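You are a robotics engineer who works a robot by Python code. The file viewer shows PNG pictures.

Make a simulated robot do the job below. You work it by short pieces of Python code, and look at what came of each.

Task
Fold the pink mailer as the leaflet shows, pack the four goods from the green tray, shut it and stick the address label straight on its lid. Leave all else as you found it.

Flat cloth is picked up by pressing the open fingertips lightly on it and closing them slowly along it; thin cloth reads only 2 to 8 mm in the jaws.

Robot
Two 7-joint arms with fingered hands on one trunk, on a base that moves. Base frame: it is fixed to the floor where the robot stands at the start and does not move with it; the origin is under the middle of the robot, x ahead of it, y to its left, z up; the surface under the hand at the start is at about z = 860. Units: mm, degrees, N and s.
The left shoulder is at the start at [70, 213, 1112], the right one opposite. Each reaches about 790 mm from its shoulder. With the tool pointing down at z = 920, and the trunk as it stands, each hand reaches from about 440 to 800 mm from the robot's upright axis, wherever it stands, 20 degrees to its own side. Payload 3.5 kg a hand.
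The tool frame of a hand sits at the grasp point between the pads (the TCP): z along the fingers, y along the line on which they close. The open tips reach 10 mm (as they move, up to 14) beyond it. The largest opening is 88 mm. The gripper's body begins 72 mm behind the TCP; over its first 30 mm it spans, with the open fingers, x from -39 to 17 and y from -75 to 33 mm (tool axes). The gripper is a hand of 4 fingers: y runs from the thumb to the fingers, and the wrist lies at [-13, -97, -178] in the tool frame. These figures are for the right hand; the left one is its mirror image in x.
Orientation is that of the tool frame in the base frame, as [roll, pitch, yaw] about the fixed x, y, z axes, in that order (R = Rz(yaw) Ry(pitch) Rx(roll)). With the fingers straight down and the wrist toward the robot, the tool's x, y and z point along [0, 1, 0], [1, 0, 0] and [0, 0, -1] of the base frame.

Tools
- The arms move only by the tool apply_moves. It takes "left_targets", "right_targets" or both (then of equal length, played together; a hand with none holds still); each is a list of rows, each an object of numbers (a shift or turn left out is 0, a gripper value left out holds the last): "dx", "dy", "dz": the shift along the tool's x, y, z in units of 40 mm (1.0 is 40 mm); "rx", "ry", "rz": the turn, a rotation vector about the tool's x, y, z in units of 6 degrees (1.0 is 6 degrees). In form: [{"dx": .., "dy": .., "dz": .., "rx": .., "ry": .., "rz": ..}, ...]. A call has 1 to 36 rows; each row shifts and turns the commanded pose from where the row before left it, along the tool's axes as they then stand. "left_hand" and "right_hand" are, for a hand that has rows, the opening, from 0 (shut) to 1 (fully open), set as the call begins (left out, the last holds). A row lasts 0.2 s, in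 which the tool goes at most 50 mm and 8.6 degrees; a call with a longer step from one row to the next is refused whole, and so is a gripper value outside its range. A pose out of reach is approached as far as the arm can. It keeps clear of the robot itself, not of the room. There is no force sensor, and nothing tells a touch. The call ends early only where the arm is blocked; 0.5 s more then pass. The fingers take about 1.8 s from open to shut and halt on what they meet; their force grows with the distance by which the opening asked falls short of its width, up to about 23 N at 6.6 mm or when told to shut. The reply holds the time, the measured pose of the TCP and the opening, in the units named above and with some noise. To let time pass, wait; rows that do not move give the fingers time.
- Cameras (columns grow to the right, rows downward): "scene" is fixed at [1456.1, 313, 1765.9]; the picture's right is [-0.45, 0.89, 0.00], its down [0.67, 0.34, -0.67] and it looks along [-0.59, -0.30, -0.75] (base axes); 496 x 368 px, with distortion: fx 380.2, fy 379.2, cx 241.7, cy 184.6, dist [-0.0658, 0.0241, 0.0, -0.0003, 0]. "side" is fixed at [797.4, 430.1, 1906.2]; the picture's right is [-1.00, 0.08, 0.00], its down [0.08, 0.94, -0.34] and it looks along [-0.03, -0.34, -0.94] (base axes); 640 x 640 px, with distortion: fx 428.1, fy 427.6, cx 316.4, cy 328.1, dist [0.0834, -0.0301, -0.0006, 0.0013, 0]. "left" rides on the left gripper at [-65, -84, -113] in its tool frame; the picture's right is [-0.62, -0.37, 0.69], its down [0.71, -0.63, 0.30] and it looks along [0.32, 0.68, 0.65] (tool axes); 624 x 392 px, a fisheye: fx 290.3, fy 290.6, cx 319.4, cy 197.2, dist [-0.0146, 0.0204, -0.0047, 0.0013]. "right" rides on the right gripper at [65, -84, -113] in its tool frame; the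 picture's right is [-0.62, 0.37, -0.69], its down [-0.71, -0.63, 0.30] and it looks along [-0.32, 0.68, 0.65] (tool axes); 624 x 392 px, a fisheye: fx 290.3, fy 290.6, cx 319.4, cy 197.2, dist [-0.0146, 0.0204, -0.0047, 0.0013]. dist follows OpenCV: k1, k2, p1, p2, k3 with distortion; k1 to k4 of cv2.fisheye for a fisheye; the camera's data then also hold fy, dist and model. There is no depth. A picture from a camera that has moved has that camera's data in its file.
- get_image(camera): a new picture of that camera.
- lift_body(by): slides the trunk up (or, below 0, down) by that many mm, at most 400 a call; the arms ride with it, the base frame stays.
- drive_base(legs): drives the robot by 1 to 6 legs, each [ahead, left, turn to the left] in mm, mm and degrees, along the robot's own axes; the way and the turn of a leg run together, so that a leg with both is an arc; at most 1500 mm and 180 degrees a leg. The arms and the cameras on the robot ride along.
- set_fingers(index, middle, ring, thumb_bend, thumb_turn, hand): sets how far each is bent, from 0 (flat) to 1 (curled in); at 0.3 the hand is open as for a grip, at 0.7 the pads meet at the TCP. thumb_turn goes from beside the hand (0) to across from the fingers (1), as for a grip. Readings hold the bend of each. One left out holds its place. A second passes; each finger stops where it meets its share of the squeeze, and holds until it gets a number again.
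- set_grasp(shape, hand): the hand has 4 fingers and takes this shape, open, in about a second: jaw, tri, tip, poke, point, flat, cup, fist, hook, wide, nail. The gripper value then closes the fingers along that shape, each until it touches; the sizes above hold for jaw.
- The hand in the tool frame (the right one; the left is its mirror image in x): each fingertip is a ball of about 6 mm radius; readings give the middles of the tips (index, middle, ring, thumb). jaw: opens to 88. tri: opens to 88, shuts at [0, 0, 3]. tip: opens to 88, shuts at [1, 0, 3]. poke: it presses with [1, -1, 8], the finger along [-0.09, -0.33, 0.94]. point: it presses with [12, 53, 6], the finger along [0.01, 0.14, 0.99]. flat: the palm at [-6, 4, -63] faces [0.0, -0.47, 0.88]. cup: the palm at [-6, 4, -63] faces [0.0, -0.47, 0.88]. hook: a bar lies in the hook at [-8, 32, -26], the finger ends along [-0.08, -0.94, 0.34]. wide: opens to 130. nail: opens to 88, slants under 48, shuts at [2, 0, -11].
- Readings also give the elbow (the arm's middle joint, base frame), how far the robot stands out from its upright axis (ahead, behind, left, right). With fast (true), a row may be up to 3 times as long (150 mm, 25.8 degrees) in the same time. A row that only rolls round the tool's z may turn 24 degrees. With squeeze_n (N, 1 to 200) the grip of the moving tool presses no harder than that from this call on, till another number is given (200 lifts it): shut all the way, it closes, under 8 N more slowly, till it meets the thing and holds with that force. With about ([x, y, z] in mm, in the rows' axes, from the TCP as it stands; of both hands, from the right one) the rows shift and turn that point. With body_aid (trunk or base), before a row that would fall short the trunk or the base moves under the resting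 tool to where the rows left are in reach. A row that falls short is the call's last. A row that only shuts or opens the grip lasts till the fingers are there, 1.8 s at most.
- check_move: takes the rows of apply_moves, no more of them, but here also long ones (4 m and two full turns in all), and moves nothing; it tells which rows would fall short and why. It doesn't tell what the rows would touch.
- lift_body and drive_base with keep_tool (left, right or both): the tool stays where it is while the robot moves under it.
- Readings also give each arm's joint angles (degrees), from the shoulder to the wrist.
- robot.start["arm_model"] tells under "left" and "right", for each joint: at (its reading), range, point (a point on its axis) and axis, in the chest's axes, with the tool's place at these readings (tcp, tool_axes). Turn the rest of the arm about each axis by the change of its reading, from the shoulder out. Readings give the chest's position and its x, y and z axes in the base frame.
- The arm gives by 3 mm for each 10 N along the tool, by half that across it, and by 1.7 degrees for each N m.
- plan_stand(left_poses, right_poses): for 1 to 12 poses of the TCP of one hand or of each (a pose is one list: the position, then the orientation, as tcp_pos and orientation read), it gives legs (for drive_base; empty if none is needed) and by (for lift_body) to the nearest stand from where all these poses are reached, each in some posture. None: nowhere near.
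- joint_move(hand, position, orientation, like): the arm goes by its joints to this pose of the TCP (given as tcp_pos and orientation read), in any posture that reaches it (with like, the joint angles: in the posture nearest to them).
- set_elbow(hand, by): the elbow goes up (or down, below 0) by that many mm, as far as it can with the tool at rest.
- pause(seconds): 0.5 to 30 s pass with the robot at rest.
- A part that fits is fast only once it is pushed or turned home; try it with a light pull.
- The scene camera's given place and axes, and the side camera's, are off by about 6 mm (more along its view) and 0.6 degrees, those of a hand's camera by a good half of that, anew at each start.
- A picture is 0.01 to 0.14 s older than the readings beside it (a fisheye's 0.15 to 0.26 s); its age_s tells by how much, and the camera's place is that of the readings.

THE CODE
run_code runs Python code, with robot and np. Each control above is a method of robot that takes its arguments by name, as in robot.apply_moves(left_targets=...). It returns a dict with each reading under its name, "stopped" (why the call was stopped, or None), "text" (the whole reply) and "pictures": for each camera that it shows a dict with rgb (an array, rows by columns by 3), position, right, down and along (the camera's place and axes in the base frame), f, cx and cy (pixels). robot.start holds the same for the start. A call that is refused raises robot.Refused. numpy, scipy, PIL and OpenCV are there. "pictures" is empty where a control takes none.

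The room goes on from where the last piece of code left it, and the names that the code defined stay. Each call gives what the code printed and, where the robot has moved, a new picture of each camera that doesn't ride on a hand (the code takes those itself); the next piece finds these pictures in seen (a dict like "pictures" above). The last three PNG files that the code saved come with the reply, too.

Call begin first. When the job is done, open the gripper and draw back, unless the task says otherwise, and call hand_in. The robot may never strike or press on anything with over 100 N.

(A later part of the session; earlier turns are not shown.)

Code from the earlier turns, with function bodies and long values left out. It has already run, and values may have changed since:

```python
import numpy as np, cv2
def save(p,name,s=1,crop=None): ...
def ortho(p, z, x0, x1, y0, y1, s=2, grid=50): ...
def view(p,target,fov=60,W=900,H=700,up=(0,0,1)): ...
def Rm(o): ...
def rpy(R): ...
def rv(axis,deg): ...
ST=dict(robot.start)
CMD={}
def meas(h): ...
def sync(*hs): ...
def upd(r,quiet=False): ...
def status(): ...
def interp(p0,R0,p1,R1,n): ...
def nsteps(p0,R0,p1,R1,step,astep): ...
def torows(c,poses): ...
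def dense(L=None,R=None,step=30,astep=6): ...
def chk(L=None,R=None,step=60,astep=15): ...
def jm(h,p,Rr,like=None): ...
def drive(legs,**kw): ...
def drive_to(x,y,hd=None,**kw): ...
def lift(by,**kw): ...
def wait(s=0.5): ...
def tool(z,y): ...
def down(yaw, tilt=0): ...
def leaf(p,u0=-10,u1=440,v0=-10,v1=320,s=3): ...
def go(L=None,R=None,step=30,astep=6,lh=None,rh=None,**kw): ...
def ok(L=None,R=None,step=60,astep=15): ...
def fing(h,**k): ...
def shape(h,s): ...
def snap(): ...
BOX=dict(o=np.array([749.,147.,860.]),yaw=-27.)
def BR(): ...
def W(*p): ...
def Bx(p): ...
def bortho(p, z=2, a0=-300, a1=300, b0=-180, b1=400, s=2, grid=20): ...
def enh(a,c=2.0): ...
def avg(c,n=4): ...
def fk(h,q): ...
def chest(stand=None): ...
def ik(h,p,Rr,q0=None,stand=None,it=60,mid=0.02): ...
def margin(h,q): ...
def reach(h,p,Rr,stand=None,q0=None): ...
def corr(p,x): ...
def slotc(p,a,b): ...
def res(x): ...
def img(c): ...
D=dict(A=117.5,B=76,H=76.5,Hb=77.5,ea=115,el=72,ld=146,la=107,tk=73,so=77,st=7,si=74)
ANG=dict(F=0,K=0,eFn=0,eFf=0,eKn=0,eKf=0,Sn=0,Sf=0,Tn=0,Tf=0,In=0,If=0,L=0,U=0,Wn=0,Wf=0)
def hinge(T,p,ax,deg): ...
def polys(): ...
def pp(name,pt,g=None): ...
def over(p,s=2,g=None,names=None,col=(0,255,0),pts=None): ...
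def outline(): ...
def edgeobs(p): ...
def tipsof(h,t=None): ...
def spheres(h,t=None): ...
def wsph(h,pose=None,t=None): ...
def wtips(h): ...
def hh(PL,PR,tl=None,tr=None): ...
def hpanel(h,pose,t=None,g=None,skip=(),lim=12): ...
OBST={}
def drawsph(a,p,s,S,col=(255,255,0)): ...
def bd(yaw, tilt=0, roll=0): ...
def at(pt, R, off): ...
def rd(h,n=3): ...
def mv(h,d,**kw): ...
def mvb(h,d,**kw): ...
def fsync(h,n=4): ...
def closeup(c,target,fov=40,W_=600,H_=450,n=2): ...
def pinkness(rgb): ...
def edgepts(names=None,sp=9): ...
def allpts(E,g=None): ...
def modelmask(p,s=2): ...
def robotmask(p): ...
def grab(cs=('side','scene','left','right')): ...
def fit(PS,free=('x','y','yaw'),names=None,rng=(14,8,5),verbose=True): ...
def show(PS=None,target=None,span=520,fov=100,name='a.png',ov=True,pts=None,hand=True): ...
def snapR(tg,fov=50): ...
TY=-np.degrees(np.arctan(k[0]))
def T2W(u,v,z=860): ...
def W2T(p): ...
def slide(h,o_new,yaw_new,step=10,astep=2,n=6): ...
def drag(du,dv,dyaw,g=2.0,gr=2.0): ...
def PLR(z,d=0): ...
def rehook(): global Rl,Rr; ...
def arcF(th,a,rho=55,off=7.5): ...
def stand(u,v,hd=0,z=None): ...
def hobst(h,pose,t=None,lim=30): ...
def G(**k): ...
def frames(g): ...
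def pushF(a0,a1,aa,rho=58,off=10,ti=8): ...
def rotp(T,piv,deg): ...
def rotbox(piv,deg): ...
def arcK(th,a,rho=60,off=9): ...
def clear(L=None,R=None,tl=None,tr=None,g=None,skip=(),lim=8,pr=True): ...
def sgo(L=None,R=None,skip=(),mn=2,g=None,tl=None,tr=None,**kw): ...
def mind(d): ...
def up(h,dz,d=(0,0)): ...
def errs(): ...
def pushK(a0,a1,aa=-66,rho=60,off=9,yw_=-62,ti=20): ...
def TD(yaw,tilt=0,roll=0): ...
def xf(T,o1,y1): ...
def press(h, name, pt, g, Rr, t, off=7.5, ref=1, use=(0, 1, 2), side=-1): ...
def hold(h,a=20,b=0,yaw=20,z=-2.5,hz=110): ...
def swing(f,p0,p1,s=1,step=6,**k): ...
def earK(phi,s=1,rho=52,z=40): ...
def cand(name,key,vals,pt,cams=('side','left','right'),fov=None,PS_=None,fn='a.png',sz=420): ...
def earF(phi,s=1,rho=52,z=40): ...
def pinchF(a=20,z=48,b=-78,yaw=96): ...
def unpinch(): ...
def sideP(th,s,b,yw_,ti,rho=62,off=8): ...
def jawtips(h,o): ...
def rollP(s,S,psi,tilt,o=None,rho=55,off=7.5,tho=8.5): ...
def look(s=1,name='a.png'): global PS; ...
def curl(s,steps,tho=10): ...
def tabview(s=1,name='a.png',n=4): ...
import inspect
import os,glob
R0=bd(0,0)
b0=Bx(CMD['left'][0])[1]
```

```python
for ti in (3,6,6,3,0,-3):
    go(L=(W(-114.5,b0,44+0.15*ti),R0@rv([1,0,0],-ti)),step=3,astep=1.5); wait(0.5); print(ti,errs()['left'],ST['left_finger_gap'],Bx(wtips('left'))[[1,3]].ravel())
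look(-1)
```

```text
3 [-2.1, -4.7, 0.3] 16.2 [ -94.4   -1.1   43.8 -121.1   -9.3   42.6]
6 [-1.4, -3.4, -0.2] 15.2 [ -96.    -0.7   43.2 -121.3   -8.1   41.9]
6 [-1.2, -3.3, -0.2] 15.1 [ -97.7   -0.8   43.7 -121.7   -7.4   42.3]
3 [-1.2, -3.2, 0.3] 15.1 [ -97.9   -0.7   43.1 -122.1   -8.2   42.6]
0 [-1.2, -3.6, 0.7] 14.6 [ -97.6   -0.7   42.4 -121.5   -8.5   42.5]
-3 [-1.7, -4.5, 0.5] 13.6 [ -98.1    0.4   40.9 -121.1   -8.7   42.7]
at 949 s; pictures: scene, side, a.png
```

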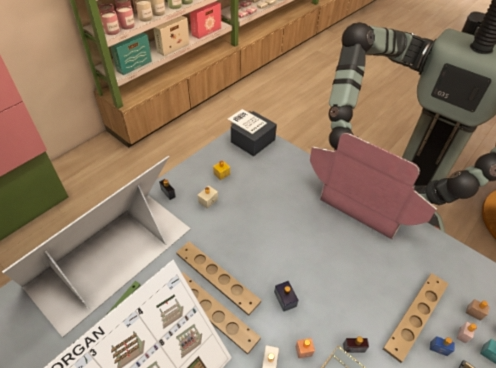

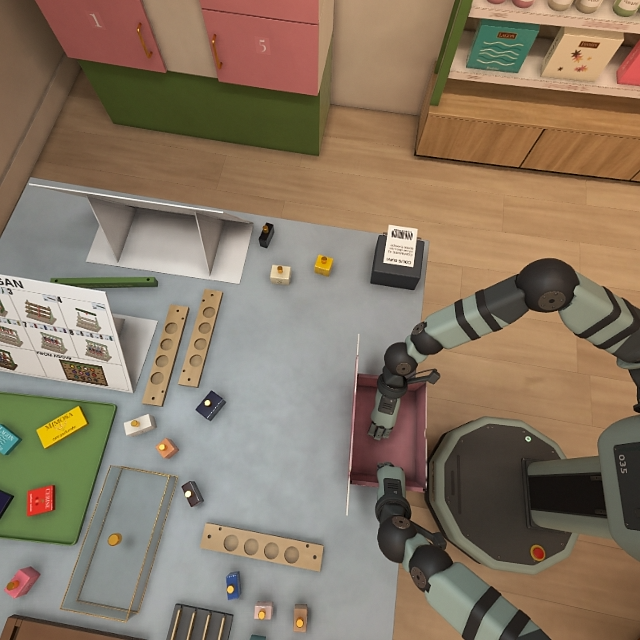

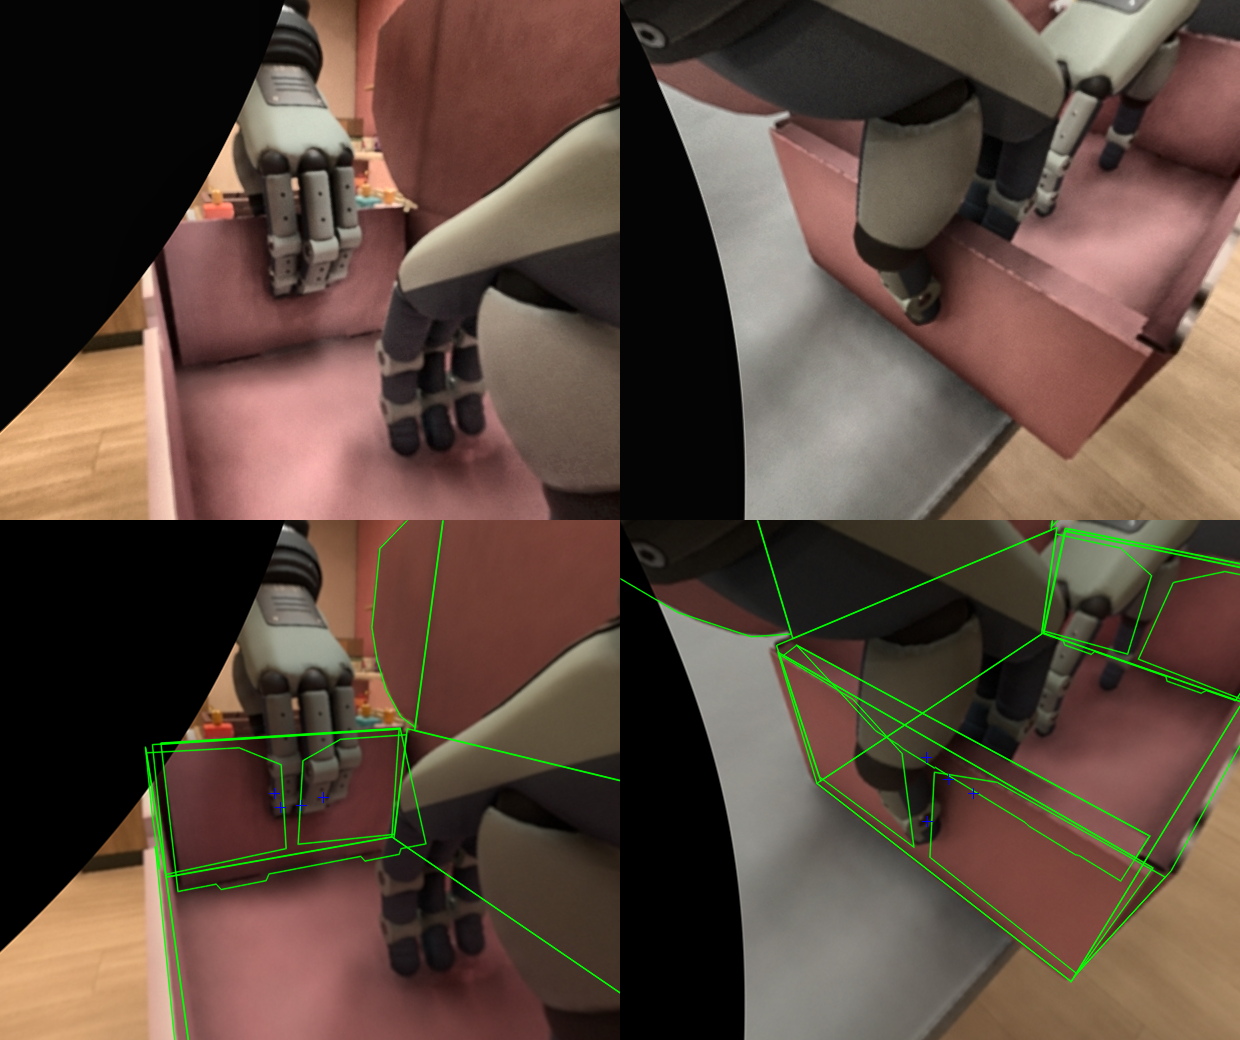

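```python
for ti in (0,3,6,8,6,3,0,-3,-5):
    go(L=(W(-113.5,b0,44+0.15*ti),R0@rv([1,0,0],-ti)),step=3,astep=1.5); wait(0.5); print(ti,errs()['left'],ST['left_finger_gap'],Bx(wtips('left'))[[1,3]].ravel())
v=tabview(-1,'b.png'); look(-1)
```

```text
0 [-0.9, -1.2, -0.9] 13.3 [-100.3    0.6   40.6 -122.2   -8.4   41. ]
3 [-0.9, -2.0, -0.2] 12.6 [-100.6    0.7   42.1 -121.4   -8.2   41.7]
6 [0.1, 0.8, -1.6] 12.9 [-103.7    0.8   44.1 -122.9   -8.    41.2]
8 [-0.0, 0.6, -1.6] 9.5 [-104.8    1.6   43.7 -121.9   -7.5   41. ]
6 [-0.0, 0.4, -1.2] 9.4 [-104.6    1.5   43.5 -121.8   -7.4   41.3]
3 [-0.0, 0.3, -1.0] 9.0 [-104.5    1.6   42.9 -121.8   -7.4   41.5]
0 [0.3, -1.2, 0.6] 7.1 [-104.     1.6   42.7 -121.1   -6.7   42.7]
-3 [1.2, -1.3, 1.9] 6.4 [-104.2    2.6   43.1 -121.3   -6.8   43.5]
-5 [1.5, -2.3, 0.5] 6.6 [-103.5    3.1   41.1 -120.9   -6.5   42.6]
at 960 s; pictures: scene, side, b.png, a.png
```

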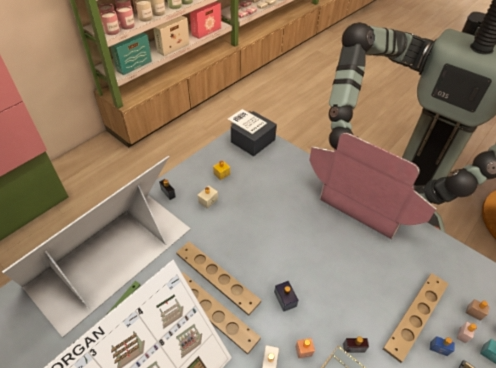

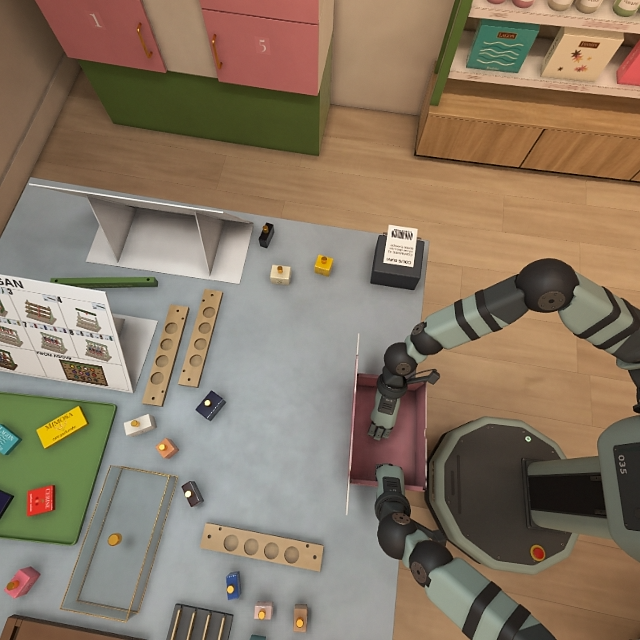

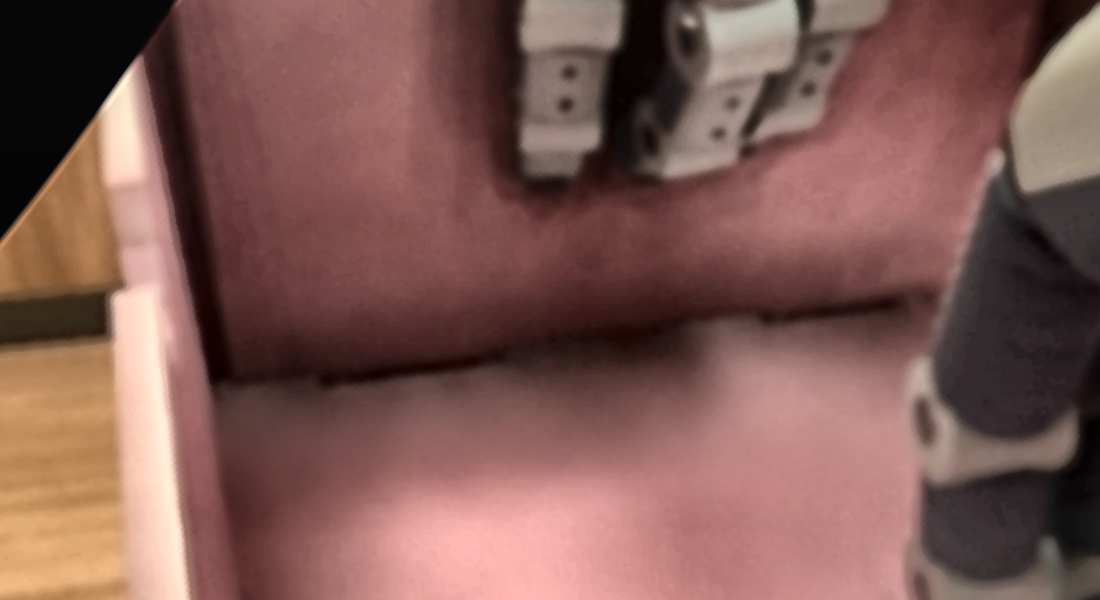

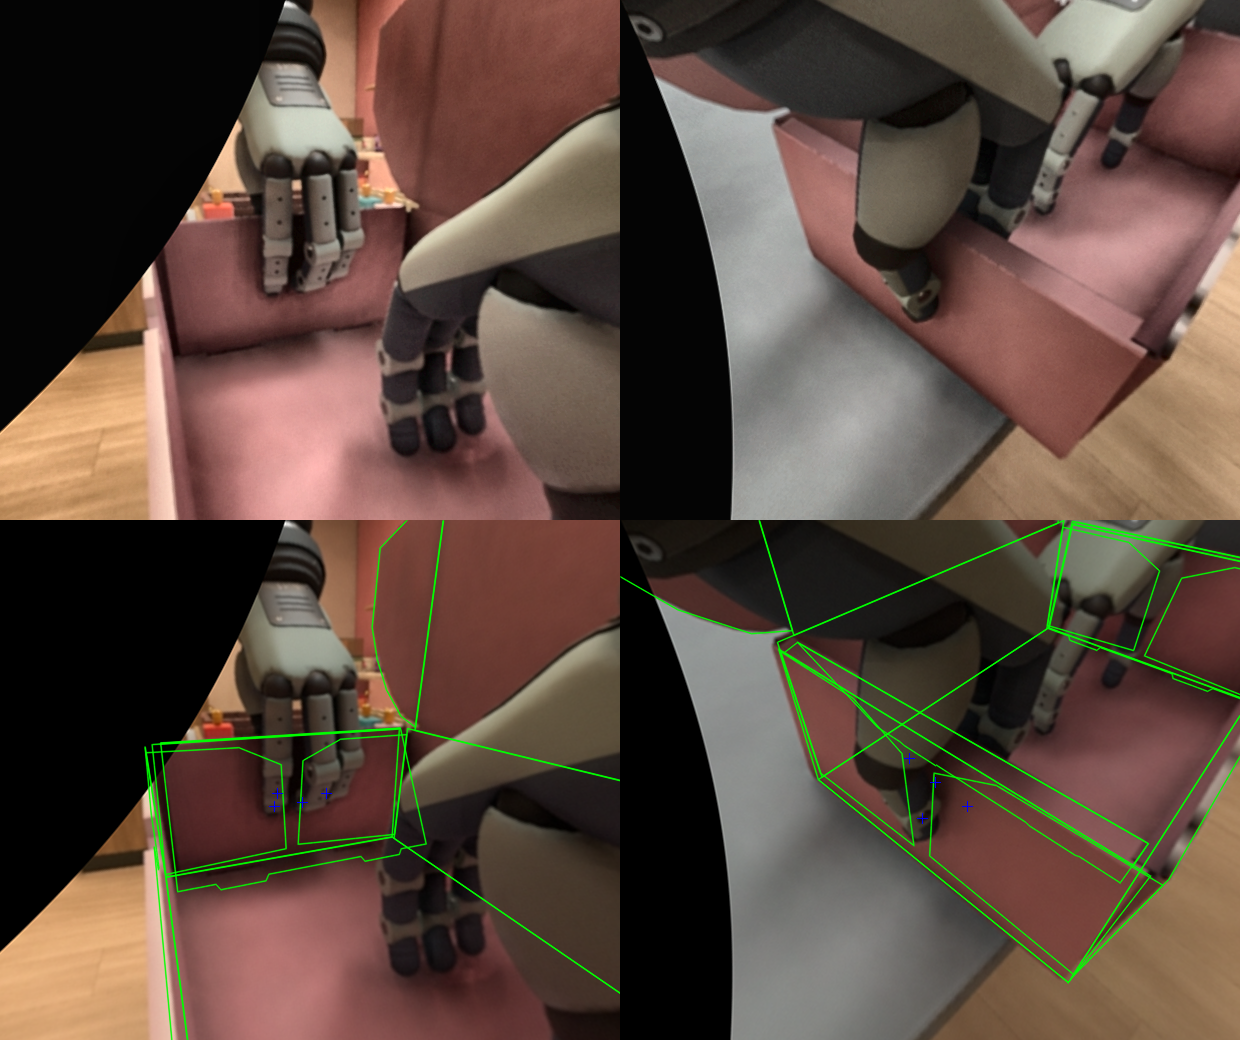

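```python
go(L=(W(-113,b0,44),R0),step=3,astep=2); go(L=(None,None),lh=0.28); wait(1); print(ST['left_finger_gap'],Bx(wtips('left')))
ANG.update(Sn=90,Tn=90,In=90)
v=tabview(-1,'b.png'); look(-1)
```

```text
26.2 [[ -93.6  -13.9   41.7]
 [ -93.2    0.    42.7]
 [ -93.1   14.3   45.3]
 [-131.6   -8.6   43.7]]
at 964 s; pictures: scene, side, b.png, a.png
```

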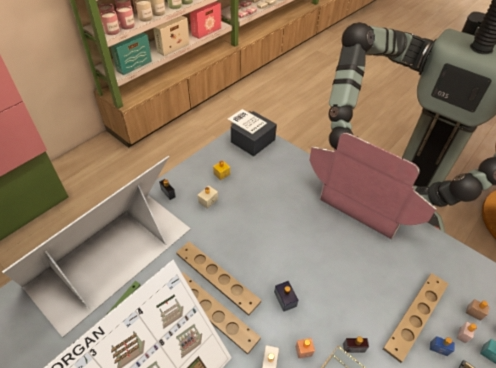

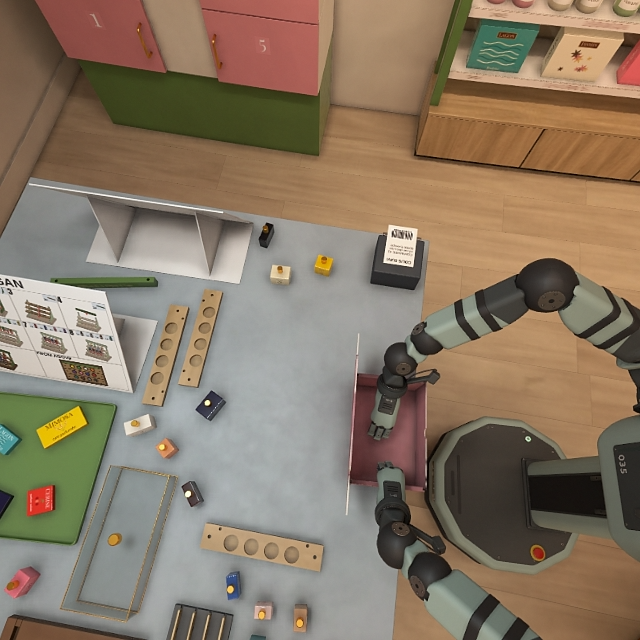

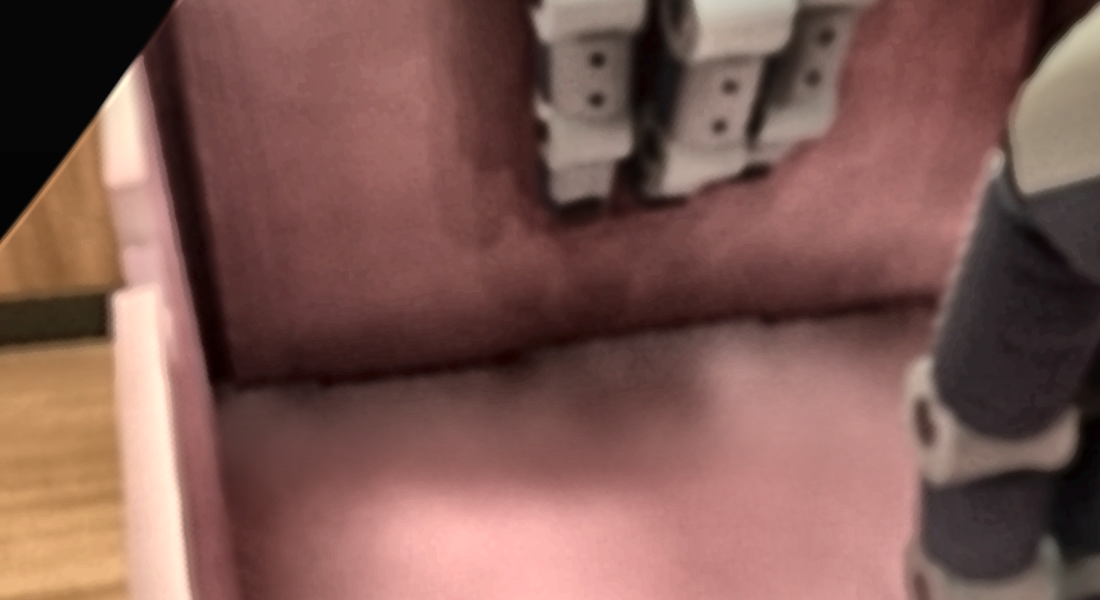

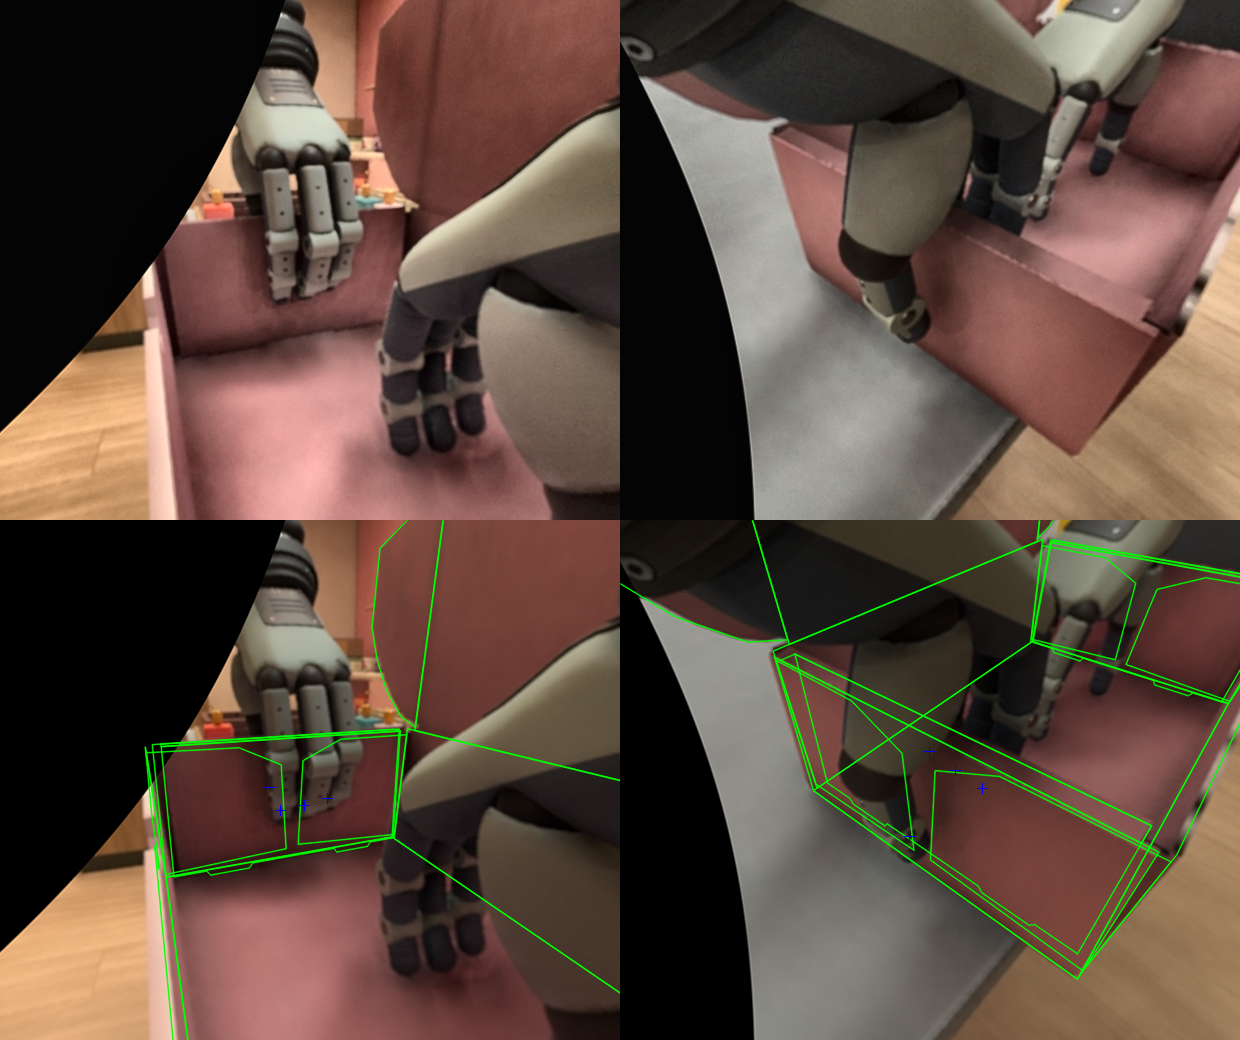

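```python
go(L=(None,None),lh=0.45); wait(0.5)
go(L=up('left',70),step=15); go(R=up('right',30),step=10)
sgo(L=[(W(-190,-100,170),bd(25,10))],R=[(W(60,-20,120),bd(170,0.5)),(W(150,-100,170),bd(155,10))],step=25); wait(0.5)
PS=grab(); fit(PS,free=('x','y','yaw','F','K','L'),rng=(8,5,4)); show(PS,W(0,0,60),420,'a.png')
print(W2T(BOX['o']),BOX); print(polys()['Wf']); print(polys()['U']); print(polys()['L']); print(D)
print({k:v for k,v in ST.items() if 'out' in k or 'stand' in k}); print(list(ST.keys()))
```

```text
fit {'x': (621.5, 0.2), 'y': (328.6, 0.2), 'yaw': (-100.9, 0.1), 'F': (88.3, 0.5), 'K': (86.6, 0.3), 'L': (-0.6, 0.5)} n [403, 188, 147, 128] med 0.5
[515.7 477.8 860. ] {'o': array([621.5, 328.6, 860. ]), 'yaw': -100.8746342064161}
[(107, 155.5), (124, 160.5), (145, 176.5), (162, 197.5), (174, 220.5), (174, 273.5), (107, 293.5)]
[(-102, 299.5), (102, 299.5), (102, 354.5), (97, 367.5), (84, 372.5), (-84, 372.5), (-97, 367.5), (-102, 354.5)]
[(-107, 153.5), (107, 153.5), (107, 299.5), (-107, 299.5)]
{'A': 117.5, 'B': 76, 'H': 76.5, 'Hb': 77.5, 'ea': 115, 'el': 72, 'ld': 146, 'la': 107, 'tk': 73, 'so': 77, 'st': 7, 'si': 74}
{'stands out': [487.0, 265.0, 506.0, 499.0], 'right hand out of reach, approached as far as the arm can': 'row 8 (row 8: the arm is stretched; short by 33.0 mm and 6.0 degrees)', "right joints allow a turn about the tool's z of": [290.0, -140.0], "left joints allow a turn about the tool's z of": [150.0, -270.0], 'left hand out of reach, approached as far as the arm can': 'row 4 (row 4: the arm is stretched; short by 17.0 mm and 0.0 degrees)'}
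['stopped', 'text', 'time', 'left_tcp_pos', 'left_orientation', 'left_finger_gap', 'left_shape', 'left_bend', 'left_fingertips', 'left_joint angles', 'left_elbow', 'right_tcp_pos', 'right_orientation', 'right_finger_gap', 'right_shape', 'right_bend', 'right_fingertips', 'right_joint angles', 'right_elbow', 'trunk travel left (down, up)', 'robot x, y, heading', 'stands out', 'chest position', 'chest axes', 'pictures', 'arm_model', 'right hand out of reach, approached as far as the arm can', "right joints allow a turn about the tool's z of", "left joints allow a turn about the tool's z of", 'left hand out of reach, approached as far as the arm can']
at 973 s; pictures: scene, side, a.png
```

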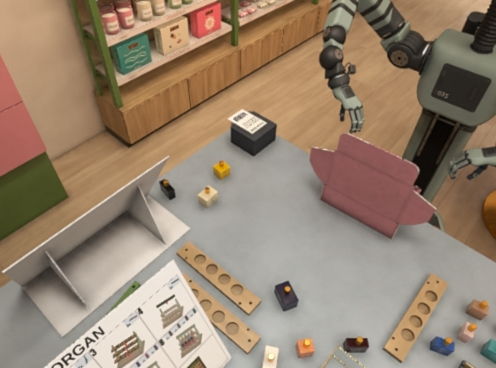

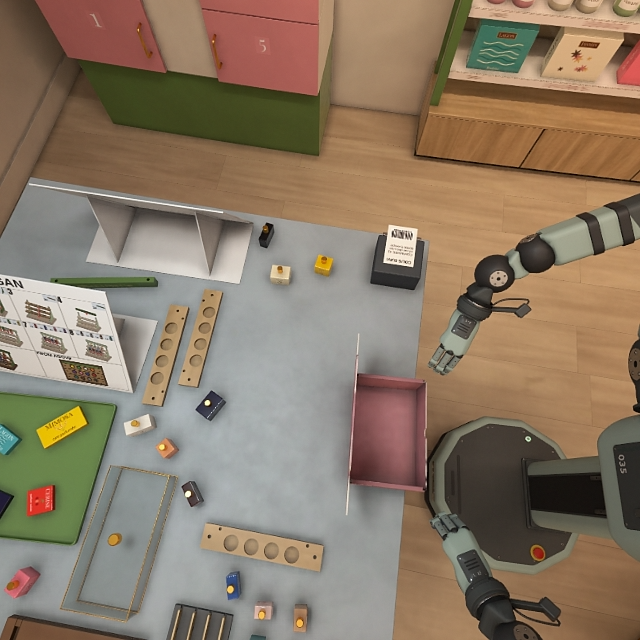

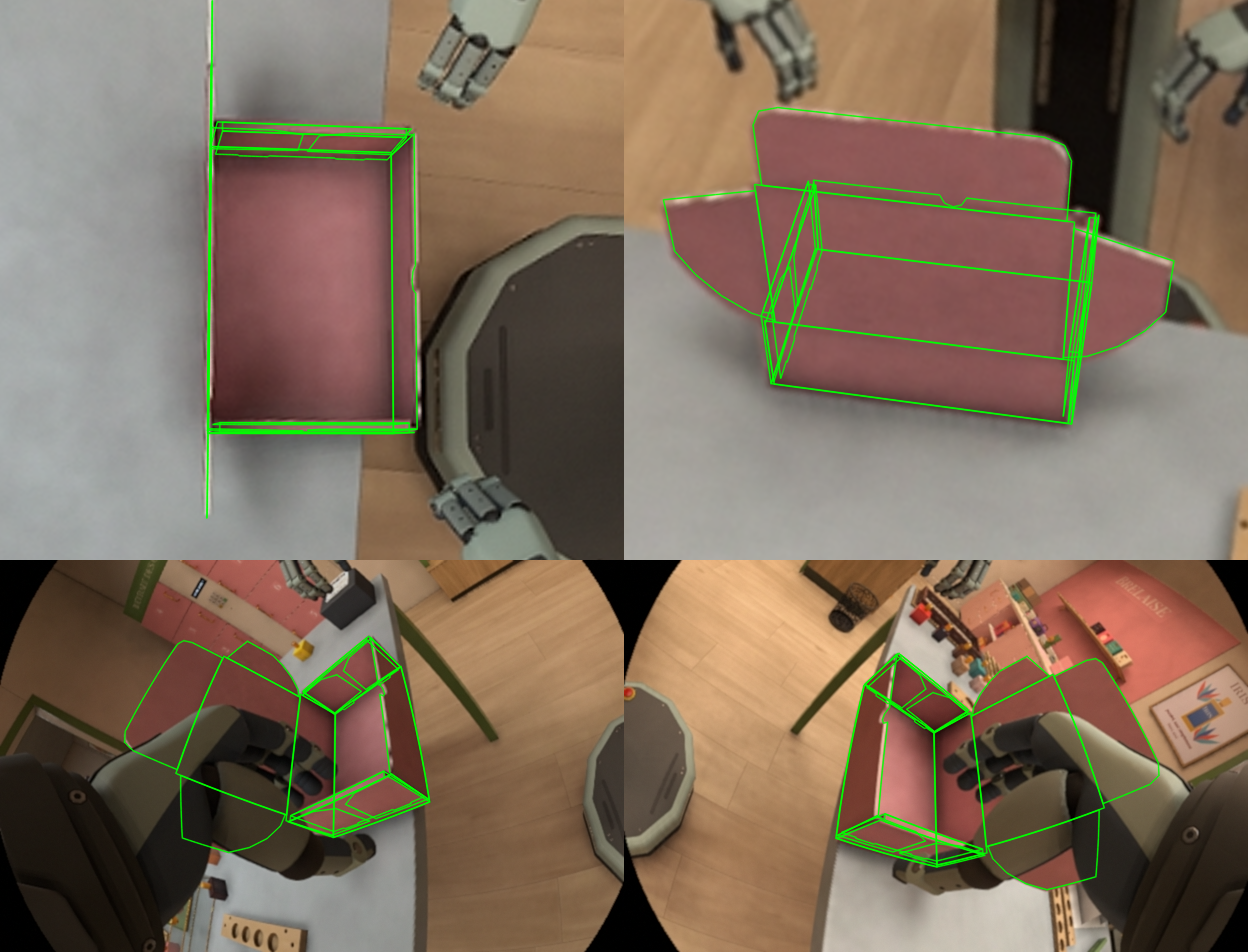

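```python
print(TY, {k:np.round(np.r_[W2T([v[0],v[1],0])[:2],v[2]-TY,v[3:]],0).tolist() for k,v in OBST.items()})
sgo(R=[(W(60,-90,170),bd(110,0))],step=25)
pinchF(); print(ST['right_finger_gap'],errs())
r=slide('right',T2W(600,450,860),TY-90); print(r); wait(0.5)
unpinch(); sgo(R=[(W(130,-160,170),bd(130,10))],step=25); wait(0.5)
PS=grab(); fit(PS,free=('x','y','yaw')); show(PS,W(0,0,60),420,'a.png'); print(W2T(BOX['o']),BOX)
```

```text
-14.94820272256481 {'yellow': [730.0, 69.0, 1.0, 24.0, 24.0, 922.0], 'cream': [838.0, 116.0, 15.0, 27.0, 27.0, 922.0], 'disp': [543.0, 39.0, 0.0, 60.0, 60.0, 931.0], 'navy': [930.0, 488.0, -20.0, 26.0, 32.0, 922.0], 'black': [909.0, -1.0, 1.0, 20.0, 38.0, 925.0], 'leaflet': [1174.0, 60.0, 2.0, 220.0, 100.0, 1135.0], 'organ': [1364.0, 416.0, 1.0, 220.0, 105.0, 1140.0], 'board1': [1013.0, 317.0, 1.0, 28.0, 130.0, 878.0], 'board2': [1087.0, 378.0, 1.0, 28.0, 130.0, 878.0], 'board3': [752.0, 758.0, 1.0, 130.0, 26.0, 878.0], 'brown': [930.0, 683.0, 35.0, 20.0, 30.0, 922.0], 'orange': [1015.0, 600.0, 15.0, 25.0, 25.0, 922.0], 'white': [1093.0, 559.0, 30.0, 35.0, 20.0, 922.0], 'glass': [1053.0, 793.0, 1.0, 78.0, 140.0, 940.0], 'table': [1032.0, 555.0, 0.0, 577.0, 635.0, 860.0]}
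0.0 {'left': [-1.3, -1.9, 0.6], 'right': [-0.9, -1.6, 0.6]}
True
fit {'x': (691.0, 0.2), 'y': (280.6, 0.2), 'yaw': (-105.2, 0.1)} n [193, 187, 157, 168] med 0.4
[595.2 449.3 860. ] {'o': array([691. , 280.6, 860. ]), 'yaw': -105.20170002409726}
at 990 s; pictures: scene, side, a.png
```

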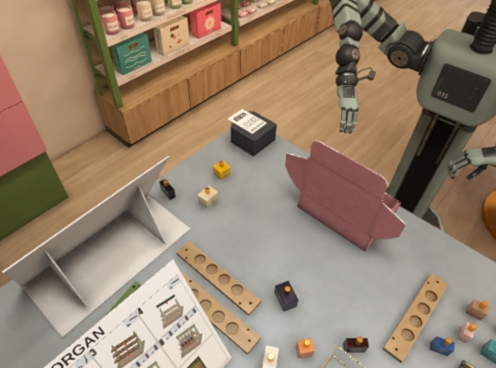

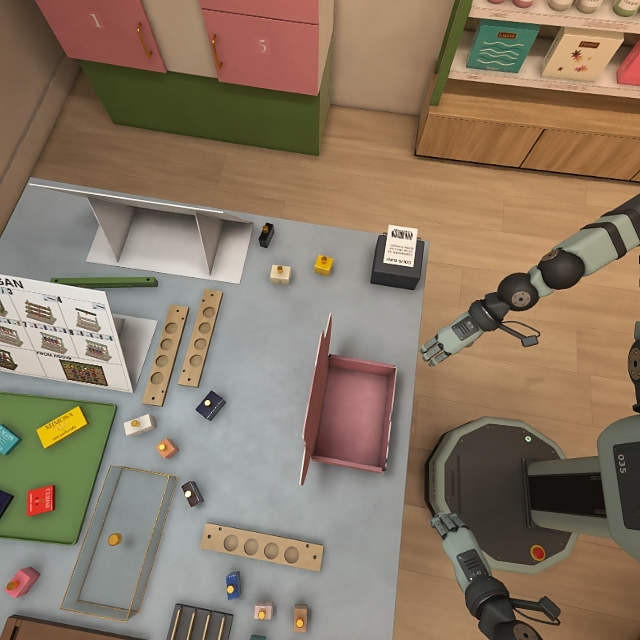

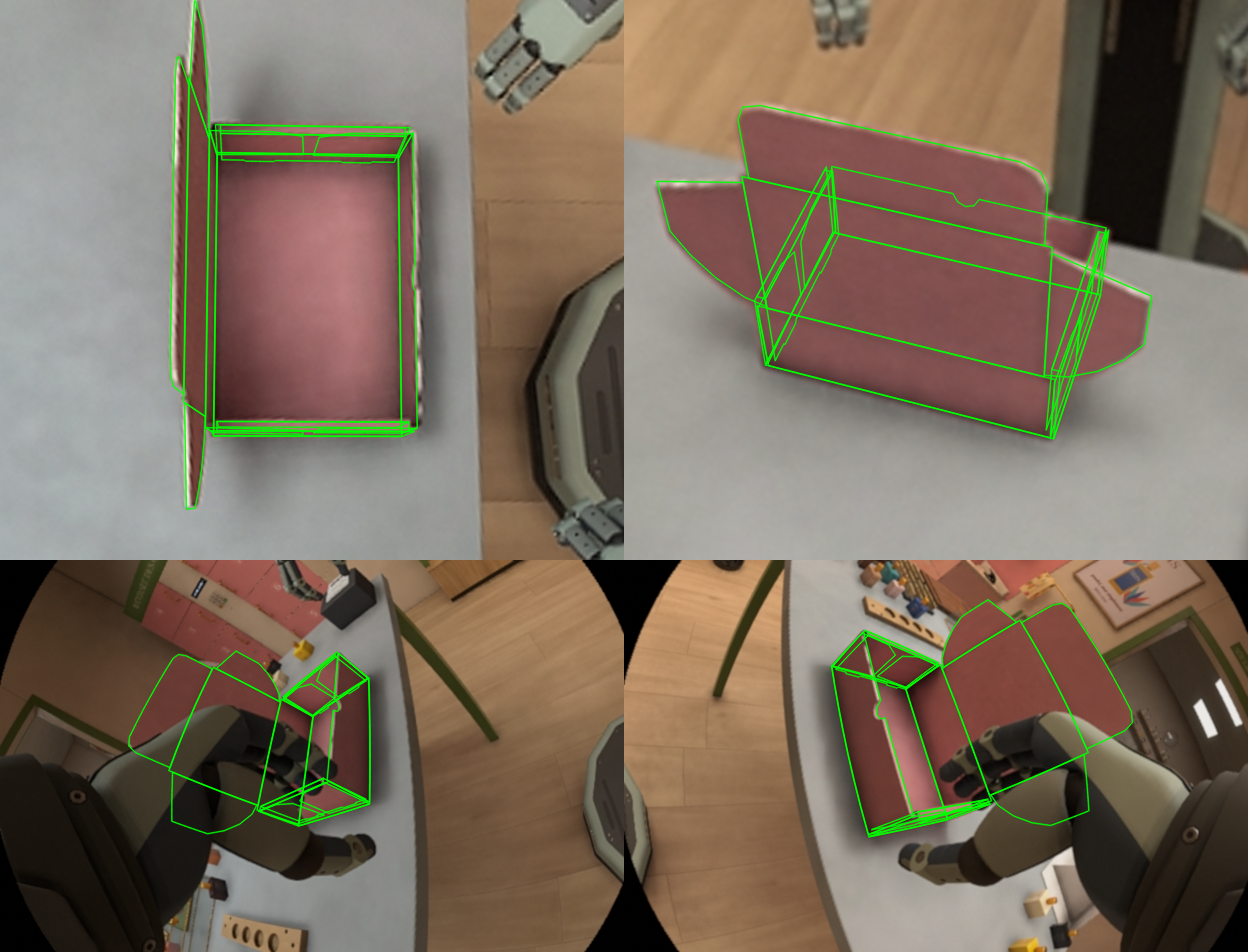

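```python
import re
src={}
for f in sorted(glob.glob('lib*.py')):
    t=open(f).read()
    for m in re.finditer(r'^def (\w+)\(.*?(?=^\S|\Z)',t,re.S|re.M): src[m.group(1)]=m.group(0)
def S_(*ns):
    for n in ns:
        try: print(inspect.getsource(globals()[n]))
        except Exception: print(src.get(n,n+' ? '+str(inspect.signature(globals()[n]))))
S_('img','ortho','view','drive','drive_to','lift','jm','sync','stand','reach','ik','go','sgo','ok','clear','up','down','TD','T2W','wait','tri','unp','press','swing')
print(ST['trunk travel left (down, up)'],ST['stands out'])
```

```text
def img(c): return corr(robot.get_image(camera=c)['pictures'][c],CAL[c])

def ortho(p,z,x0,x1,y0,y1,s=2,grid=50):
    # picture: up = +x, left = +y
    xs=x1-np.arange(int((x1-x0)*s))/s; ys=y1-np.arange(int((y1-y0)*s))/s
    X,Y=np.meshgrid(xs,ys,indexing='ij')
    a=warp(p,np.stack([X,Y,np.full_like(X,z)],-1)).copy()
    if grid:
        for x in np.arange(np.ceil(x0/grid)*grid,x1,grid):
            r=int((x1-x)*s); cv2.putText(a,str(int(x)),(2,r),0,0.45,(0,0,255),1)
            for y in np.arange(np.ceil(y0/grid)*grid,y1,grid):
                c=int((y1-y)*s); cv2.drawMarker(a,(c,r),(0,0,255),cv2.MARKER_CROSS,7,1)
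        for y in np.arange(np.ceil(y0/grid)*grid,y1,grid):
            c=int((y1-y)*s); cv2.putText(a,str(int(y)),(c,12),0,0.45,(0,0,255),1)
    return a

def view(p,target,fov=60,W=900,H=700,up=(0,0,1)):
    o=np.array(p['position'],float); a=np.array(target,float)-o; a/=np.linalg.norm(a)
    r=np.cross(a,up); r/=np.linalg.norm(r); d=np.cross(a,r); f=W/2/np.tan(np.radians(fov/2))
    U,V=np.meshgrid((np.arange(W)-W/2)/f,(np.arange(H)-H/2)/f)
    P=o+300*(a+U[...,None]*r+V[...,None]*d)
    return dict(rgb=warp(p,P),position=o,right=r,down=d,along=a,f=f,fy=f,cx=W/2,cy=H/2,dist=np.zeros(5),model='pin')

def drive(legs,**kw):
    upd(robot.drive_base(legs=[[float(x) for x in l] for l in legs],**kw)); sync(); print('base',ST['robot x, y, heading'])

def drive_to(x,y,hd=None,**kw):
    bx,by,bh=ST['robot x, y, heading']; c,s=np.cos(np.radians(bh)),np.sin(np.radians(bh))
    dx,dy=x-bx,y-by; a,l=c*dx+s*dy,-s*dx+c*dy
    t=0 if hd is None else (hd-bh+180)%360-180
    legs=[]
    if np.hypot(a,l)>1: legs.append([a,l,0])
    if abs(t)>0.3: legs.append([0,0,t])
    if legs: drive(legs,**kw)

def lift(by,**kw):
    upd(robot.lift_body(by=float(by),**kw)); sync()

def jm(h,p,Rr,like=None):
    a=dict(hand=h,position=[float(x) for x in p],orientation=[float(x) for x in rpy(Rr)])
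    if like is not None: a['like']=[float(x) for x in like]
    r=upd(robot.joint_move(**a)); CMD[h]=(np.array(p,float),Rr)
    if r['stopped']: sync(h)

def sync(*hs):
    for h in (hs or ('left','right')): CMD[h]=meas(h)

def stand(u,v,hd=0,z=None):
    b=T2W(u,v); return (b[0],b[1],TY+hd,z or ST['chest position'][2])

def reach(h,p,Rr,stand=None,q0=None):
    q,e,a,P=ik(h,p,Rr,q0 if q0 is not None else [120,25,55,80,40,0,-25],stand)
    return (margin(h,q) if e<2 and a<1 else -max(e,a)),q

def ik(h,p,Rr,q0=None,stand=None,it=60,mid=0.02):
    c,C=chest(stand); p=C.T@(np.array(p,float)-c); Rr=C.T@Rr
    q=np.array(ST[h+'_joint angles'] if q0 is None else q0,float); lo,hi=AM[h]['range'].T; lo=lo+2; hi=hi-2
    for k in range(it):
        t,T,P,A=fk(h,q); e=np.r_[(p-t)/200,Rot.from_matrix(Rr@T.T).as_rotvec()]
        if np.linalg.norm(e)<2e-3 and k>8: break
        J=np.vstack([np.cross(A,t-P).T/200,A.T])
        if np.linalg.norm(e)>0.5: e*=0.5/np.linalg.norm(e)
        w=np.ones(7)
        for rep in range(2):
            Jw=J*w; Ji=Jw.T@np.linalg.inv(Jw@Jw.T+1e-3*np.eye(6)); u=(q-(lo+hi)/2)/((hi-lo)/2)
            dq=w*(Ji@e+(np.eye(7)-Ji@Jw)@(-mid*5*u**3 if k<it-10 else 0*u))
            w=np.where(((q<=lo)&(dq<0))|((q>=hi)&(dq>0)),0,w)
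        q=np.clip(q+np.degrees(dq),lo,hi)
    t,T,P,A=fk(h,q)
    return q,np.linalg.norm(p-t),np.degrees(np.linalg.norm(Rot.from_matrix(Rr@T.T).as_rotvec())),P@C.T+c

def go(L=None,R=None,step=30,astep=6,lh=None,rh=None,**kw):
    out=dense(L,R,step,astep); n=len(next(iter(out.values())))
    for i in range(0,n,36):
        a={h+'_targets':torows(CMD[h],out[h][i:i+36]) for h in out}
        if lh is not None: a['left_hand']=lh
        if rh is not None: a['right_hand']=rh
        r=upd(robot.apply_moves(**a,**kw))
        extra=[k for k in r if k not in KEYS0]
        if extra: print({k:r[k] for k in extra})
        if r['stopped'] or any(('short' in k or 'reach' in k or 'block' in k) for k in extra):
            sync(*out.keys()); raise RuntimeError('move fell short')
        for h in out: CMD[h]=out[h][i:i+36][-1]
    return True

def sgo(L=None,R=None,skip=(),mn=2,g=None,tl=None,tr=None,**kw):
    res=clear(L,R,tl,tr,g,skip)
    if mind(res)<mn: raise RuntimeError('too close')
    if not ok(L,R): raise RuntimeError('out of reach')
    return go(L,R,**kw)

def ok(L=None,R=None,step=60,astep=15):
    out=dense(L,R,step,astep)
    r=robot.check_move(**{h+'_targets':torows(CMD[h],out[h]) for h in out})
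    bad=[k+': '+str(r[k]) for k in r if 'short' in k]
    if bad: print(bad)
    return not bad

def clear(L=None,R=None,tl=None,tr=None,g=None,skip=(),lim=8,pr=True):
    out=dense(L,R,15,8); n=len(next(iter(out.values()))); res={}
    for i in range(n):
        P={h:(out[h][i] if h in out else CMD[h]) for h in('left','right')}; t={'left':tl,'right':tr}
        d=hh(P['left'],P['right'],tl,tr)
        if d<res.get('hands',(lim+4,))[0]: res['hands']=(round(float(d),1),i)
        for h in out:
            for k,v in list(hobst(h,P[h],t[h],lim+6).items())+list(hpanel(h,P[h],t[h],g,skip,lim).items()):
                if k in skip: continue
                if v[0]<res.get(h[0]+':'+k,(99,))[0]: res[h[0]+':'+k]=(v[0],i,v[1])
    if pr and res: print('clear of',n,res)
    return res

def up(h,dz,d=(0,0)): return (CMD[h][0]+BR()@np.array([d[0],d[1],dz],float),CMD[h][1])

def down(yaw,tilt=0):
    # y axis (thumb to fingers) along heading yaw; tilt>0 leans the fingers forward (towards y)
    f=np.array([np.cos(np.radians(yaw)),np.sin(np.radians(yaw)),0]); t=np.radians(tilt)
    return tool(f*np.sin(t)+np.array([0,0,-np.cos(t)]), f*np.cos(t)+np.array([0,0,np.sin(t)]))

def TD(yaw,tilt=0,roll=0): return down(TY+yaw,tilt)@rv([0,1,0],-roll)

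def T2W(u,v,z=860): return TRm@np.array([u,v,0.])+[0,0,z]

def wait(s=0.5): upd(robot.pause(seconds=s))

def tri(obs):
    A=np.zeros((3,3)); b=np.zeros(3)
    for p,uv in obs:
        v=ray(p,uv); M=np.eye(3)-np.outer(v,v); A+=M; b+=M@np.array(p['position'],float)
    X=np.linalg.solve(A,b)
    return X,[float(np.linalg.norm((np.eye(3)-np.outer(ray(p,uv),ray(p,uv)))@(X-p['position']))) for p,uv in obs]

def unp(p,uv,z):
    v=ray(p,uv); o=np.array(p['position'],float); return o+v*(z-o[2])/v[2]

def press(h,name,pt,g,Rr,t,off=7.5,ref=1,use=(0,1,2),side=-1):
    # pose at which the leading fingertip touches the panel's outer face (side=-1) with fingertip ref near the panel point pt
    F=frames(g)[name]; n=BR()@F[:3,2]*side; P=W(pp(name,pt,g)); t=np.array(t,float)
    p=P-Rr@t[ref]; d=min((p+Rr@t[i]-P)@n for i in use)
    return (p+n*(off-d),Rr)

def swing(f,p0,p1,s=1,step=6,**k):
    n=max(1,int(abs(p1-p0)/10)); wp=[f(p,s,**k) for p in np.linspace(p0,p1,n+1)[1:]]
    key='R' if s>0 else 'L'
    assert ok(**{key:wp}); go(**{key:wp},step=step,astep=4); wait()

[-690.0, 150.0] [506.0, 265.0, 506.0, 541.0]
at 990 s; pictures: none, as the robot has not moved
```

```python
lift(140)
for h,s in (('right',-1),('left',1)):
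    for z in (1300,1400):
        print(h,z,reach(h,T2W(520,505+s*300,z),TD(s*10,60),q0=ST[h+'_joint angles']))
sgo(L=[(T2W(520,805,1350),TD(10,60))],R=[(T2W(520,205,1350),TD(-10,60))],step=35,astep=7); wait(0.5); status()
pl,pr=img('left'),img('right'); SC=[pl,pr]
save(np.vstack([cv2.resize(p['rgb'],None,fx=2,fy=2,interpolation=cv2.INTER_CUBIC) for p in (pl,pr)]),'a.png')
```

```text
right 1300 (7.276632492331856, array([148.8,  85.2,  40.7, 136.7,   7.1,  63.3, -82.5]))
right 1400 (15.153996646707526, array([154.8,  72.1,  62.5, 128.4,  56.6,  50.4, -41.2]))
left 1300 (12.805464834809271, array([143. ,  64.9,  39.3, 131.2,   0.4,  64.1, -71.1]))
left 1400 (13.906065196266582, array([156.1,  56.9,  51.3, 123.6,  41.9,  49.6, -37.1]))
left [ 711.5  643.2 1351.4] [120.1  -0.2  85.2] gap 38.6 err [ 1.5 -0.4  1.4] j [148  62  50 129  32  59 -47] elb [ 361  916 1397]
right [ 554.7   67.4 1353. ] [119.7  -0.2  65.4] gap 43.5 err [-0.6  3.5  3. ] j [147  80  60 135  44  59 -52] elb [ 135  -19 1328]
base [107.3, 497.8, -11.2] chest [109.1, 495.6, 1271.3] t 996.3
at 996 s; pictures: scene, side, a.png
```

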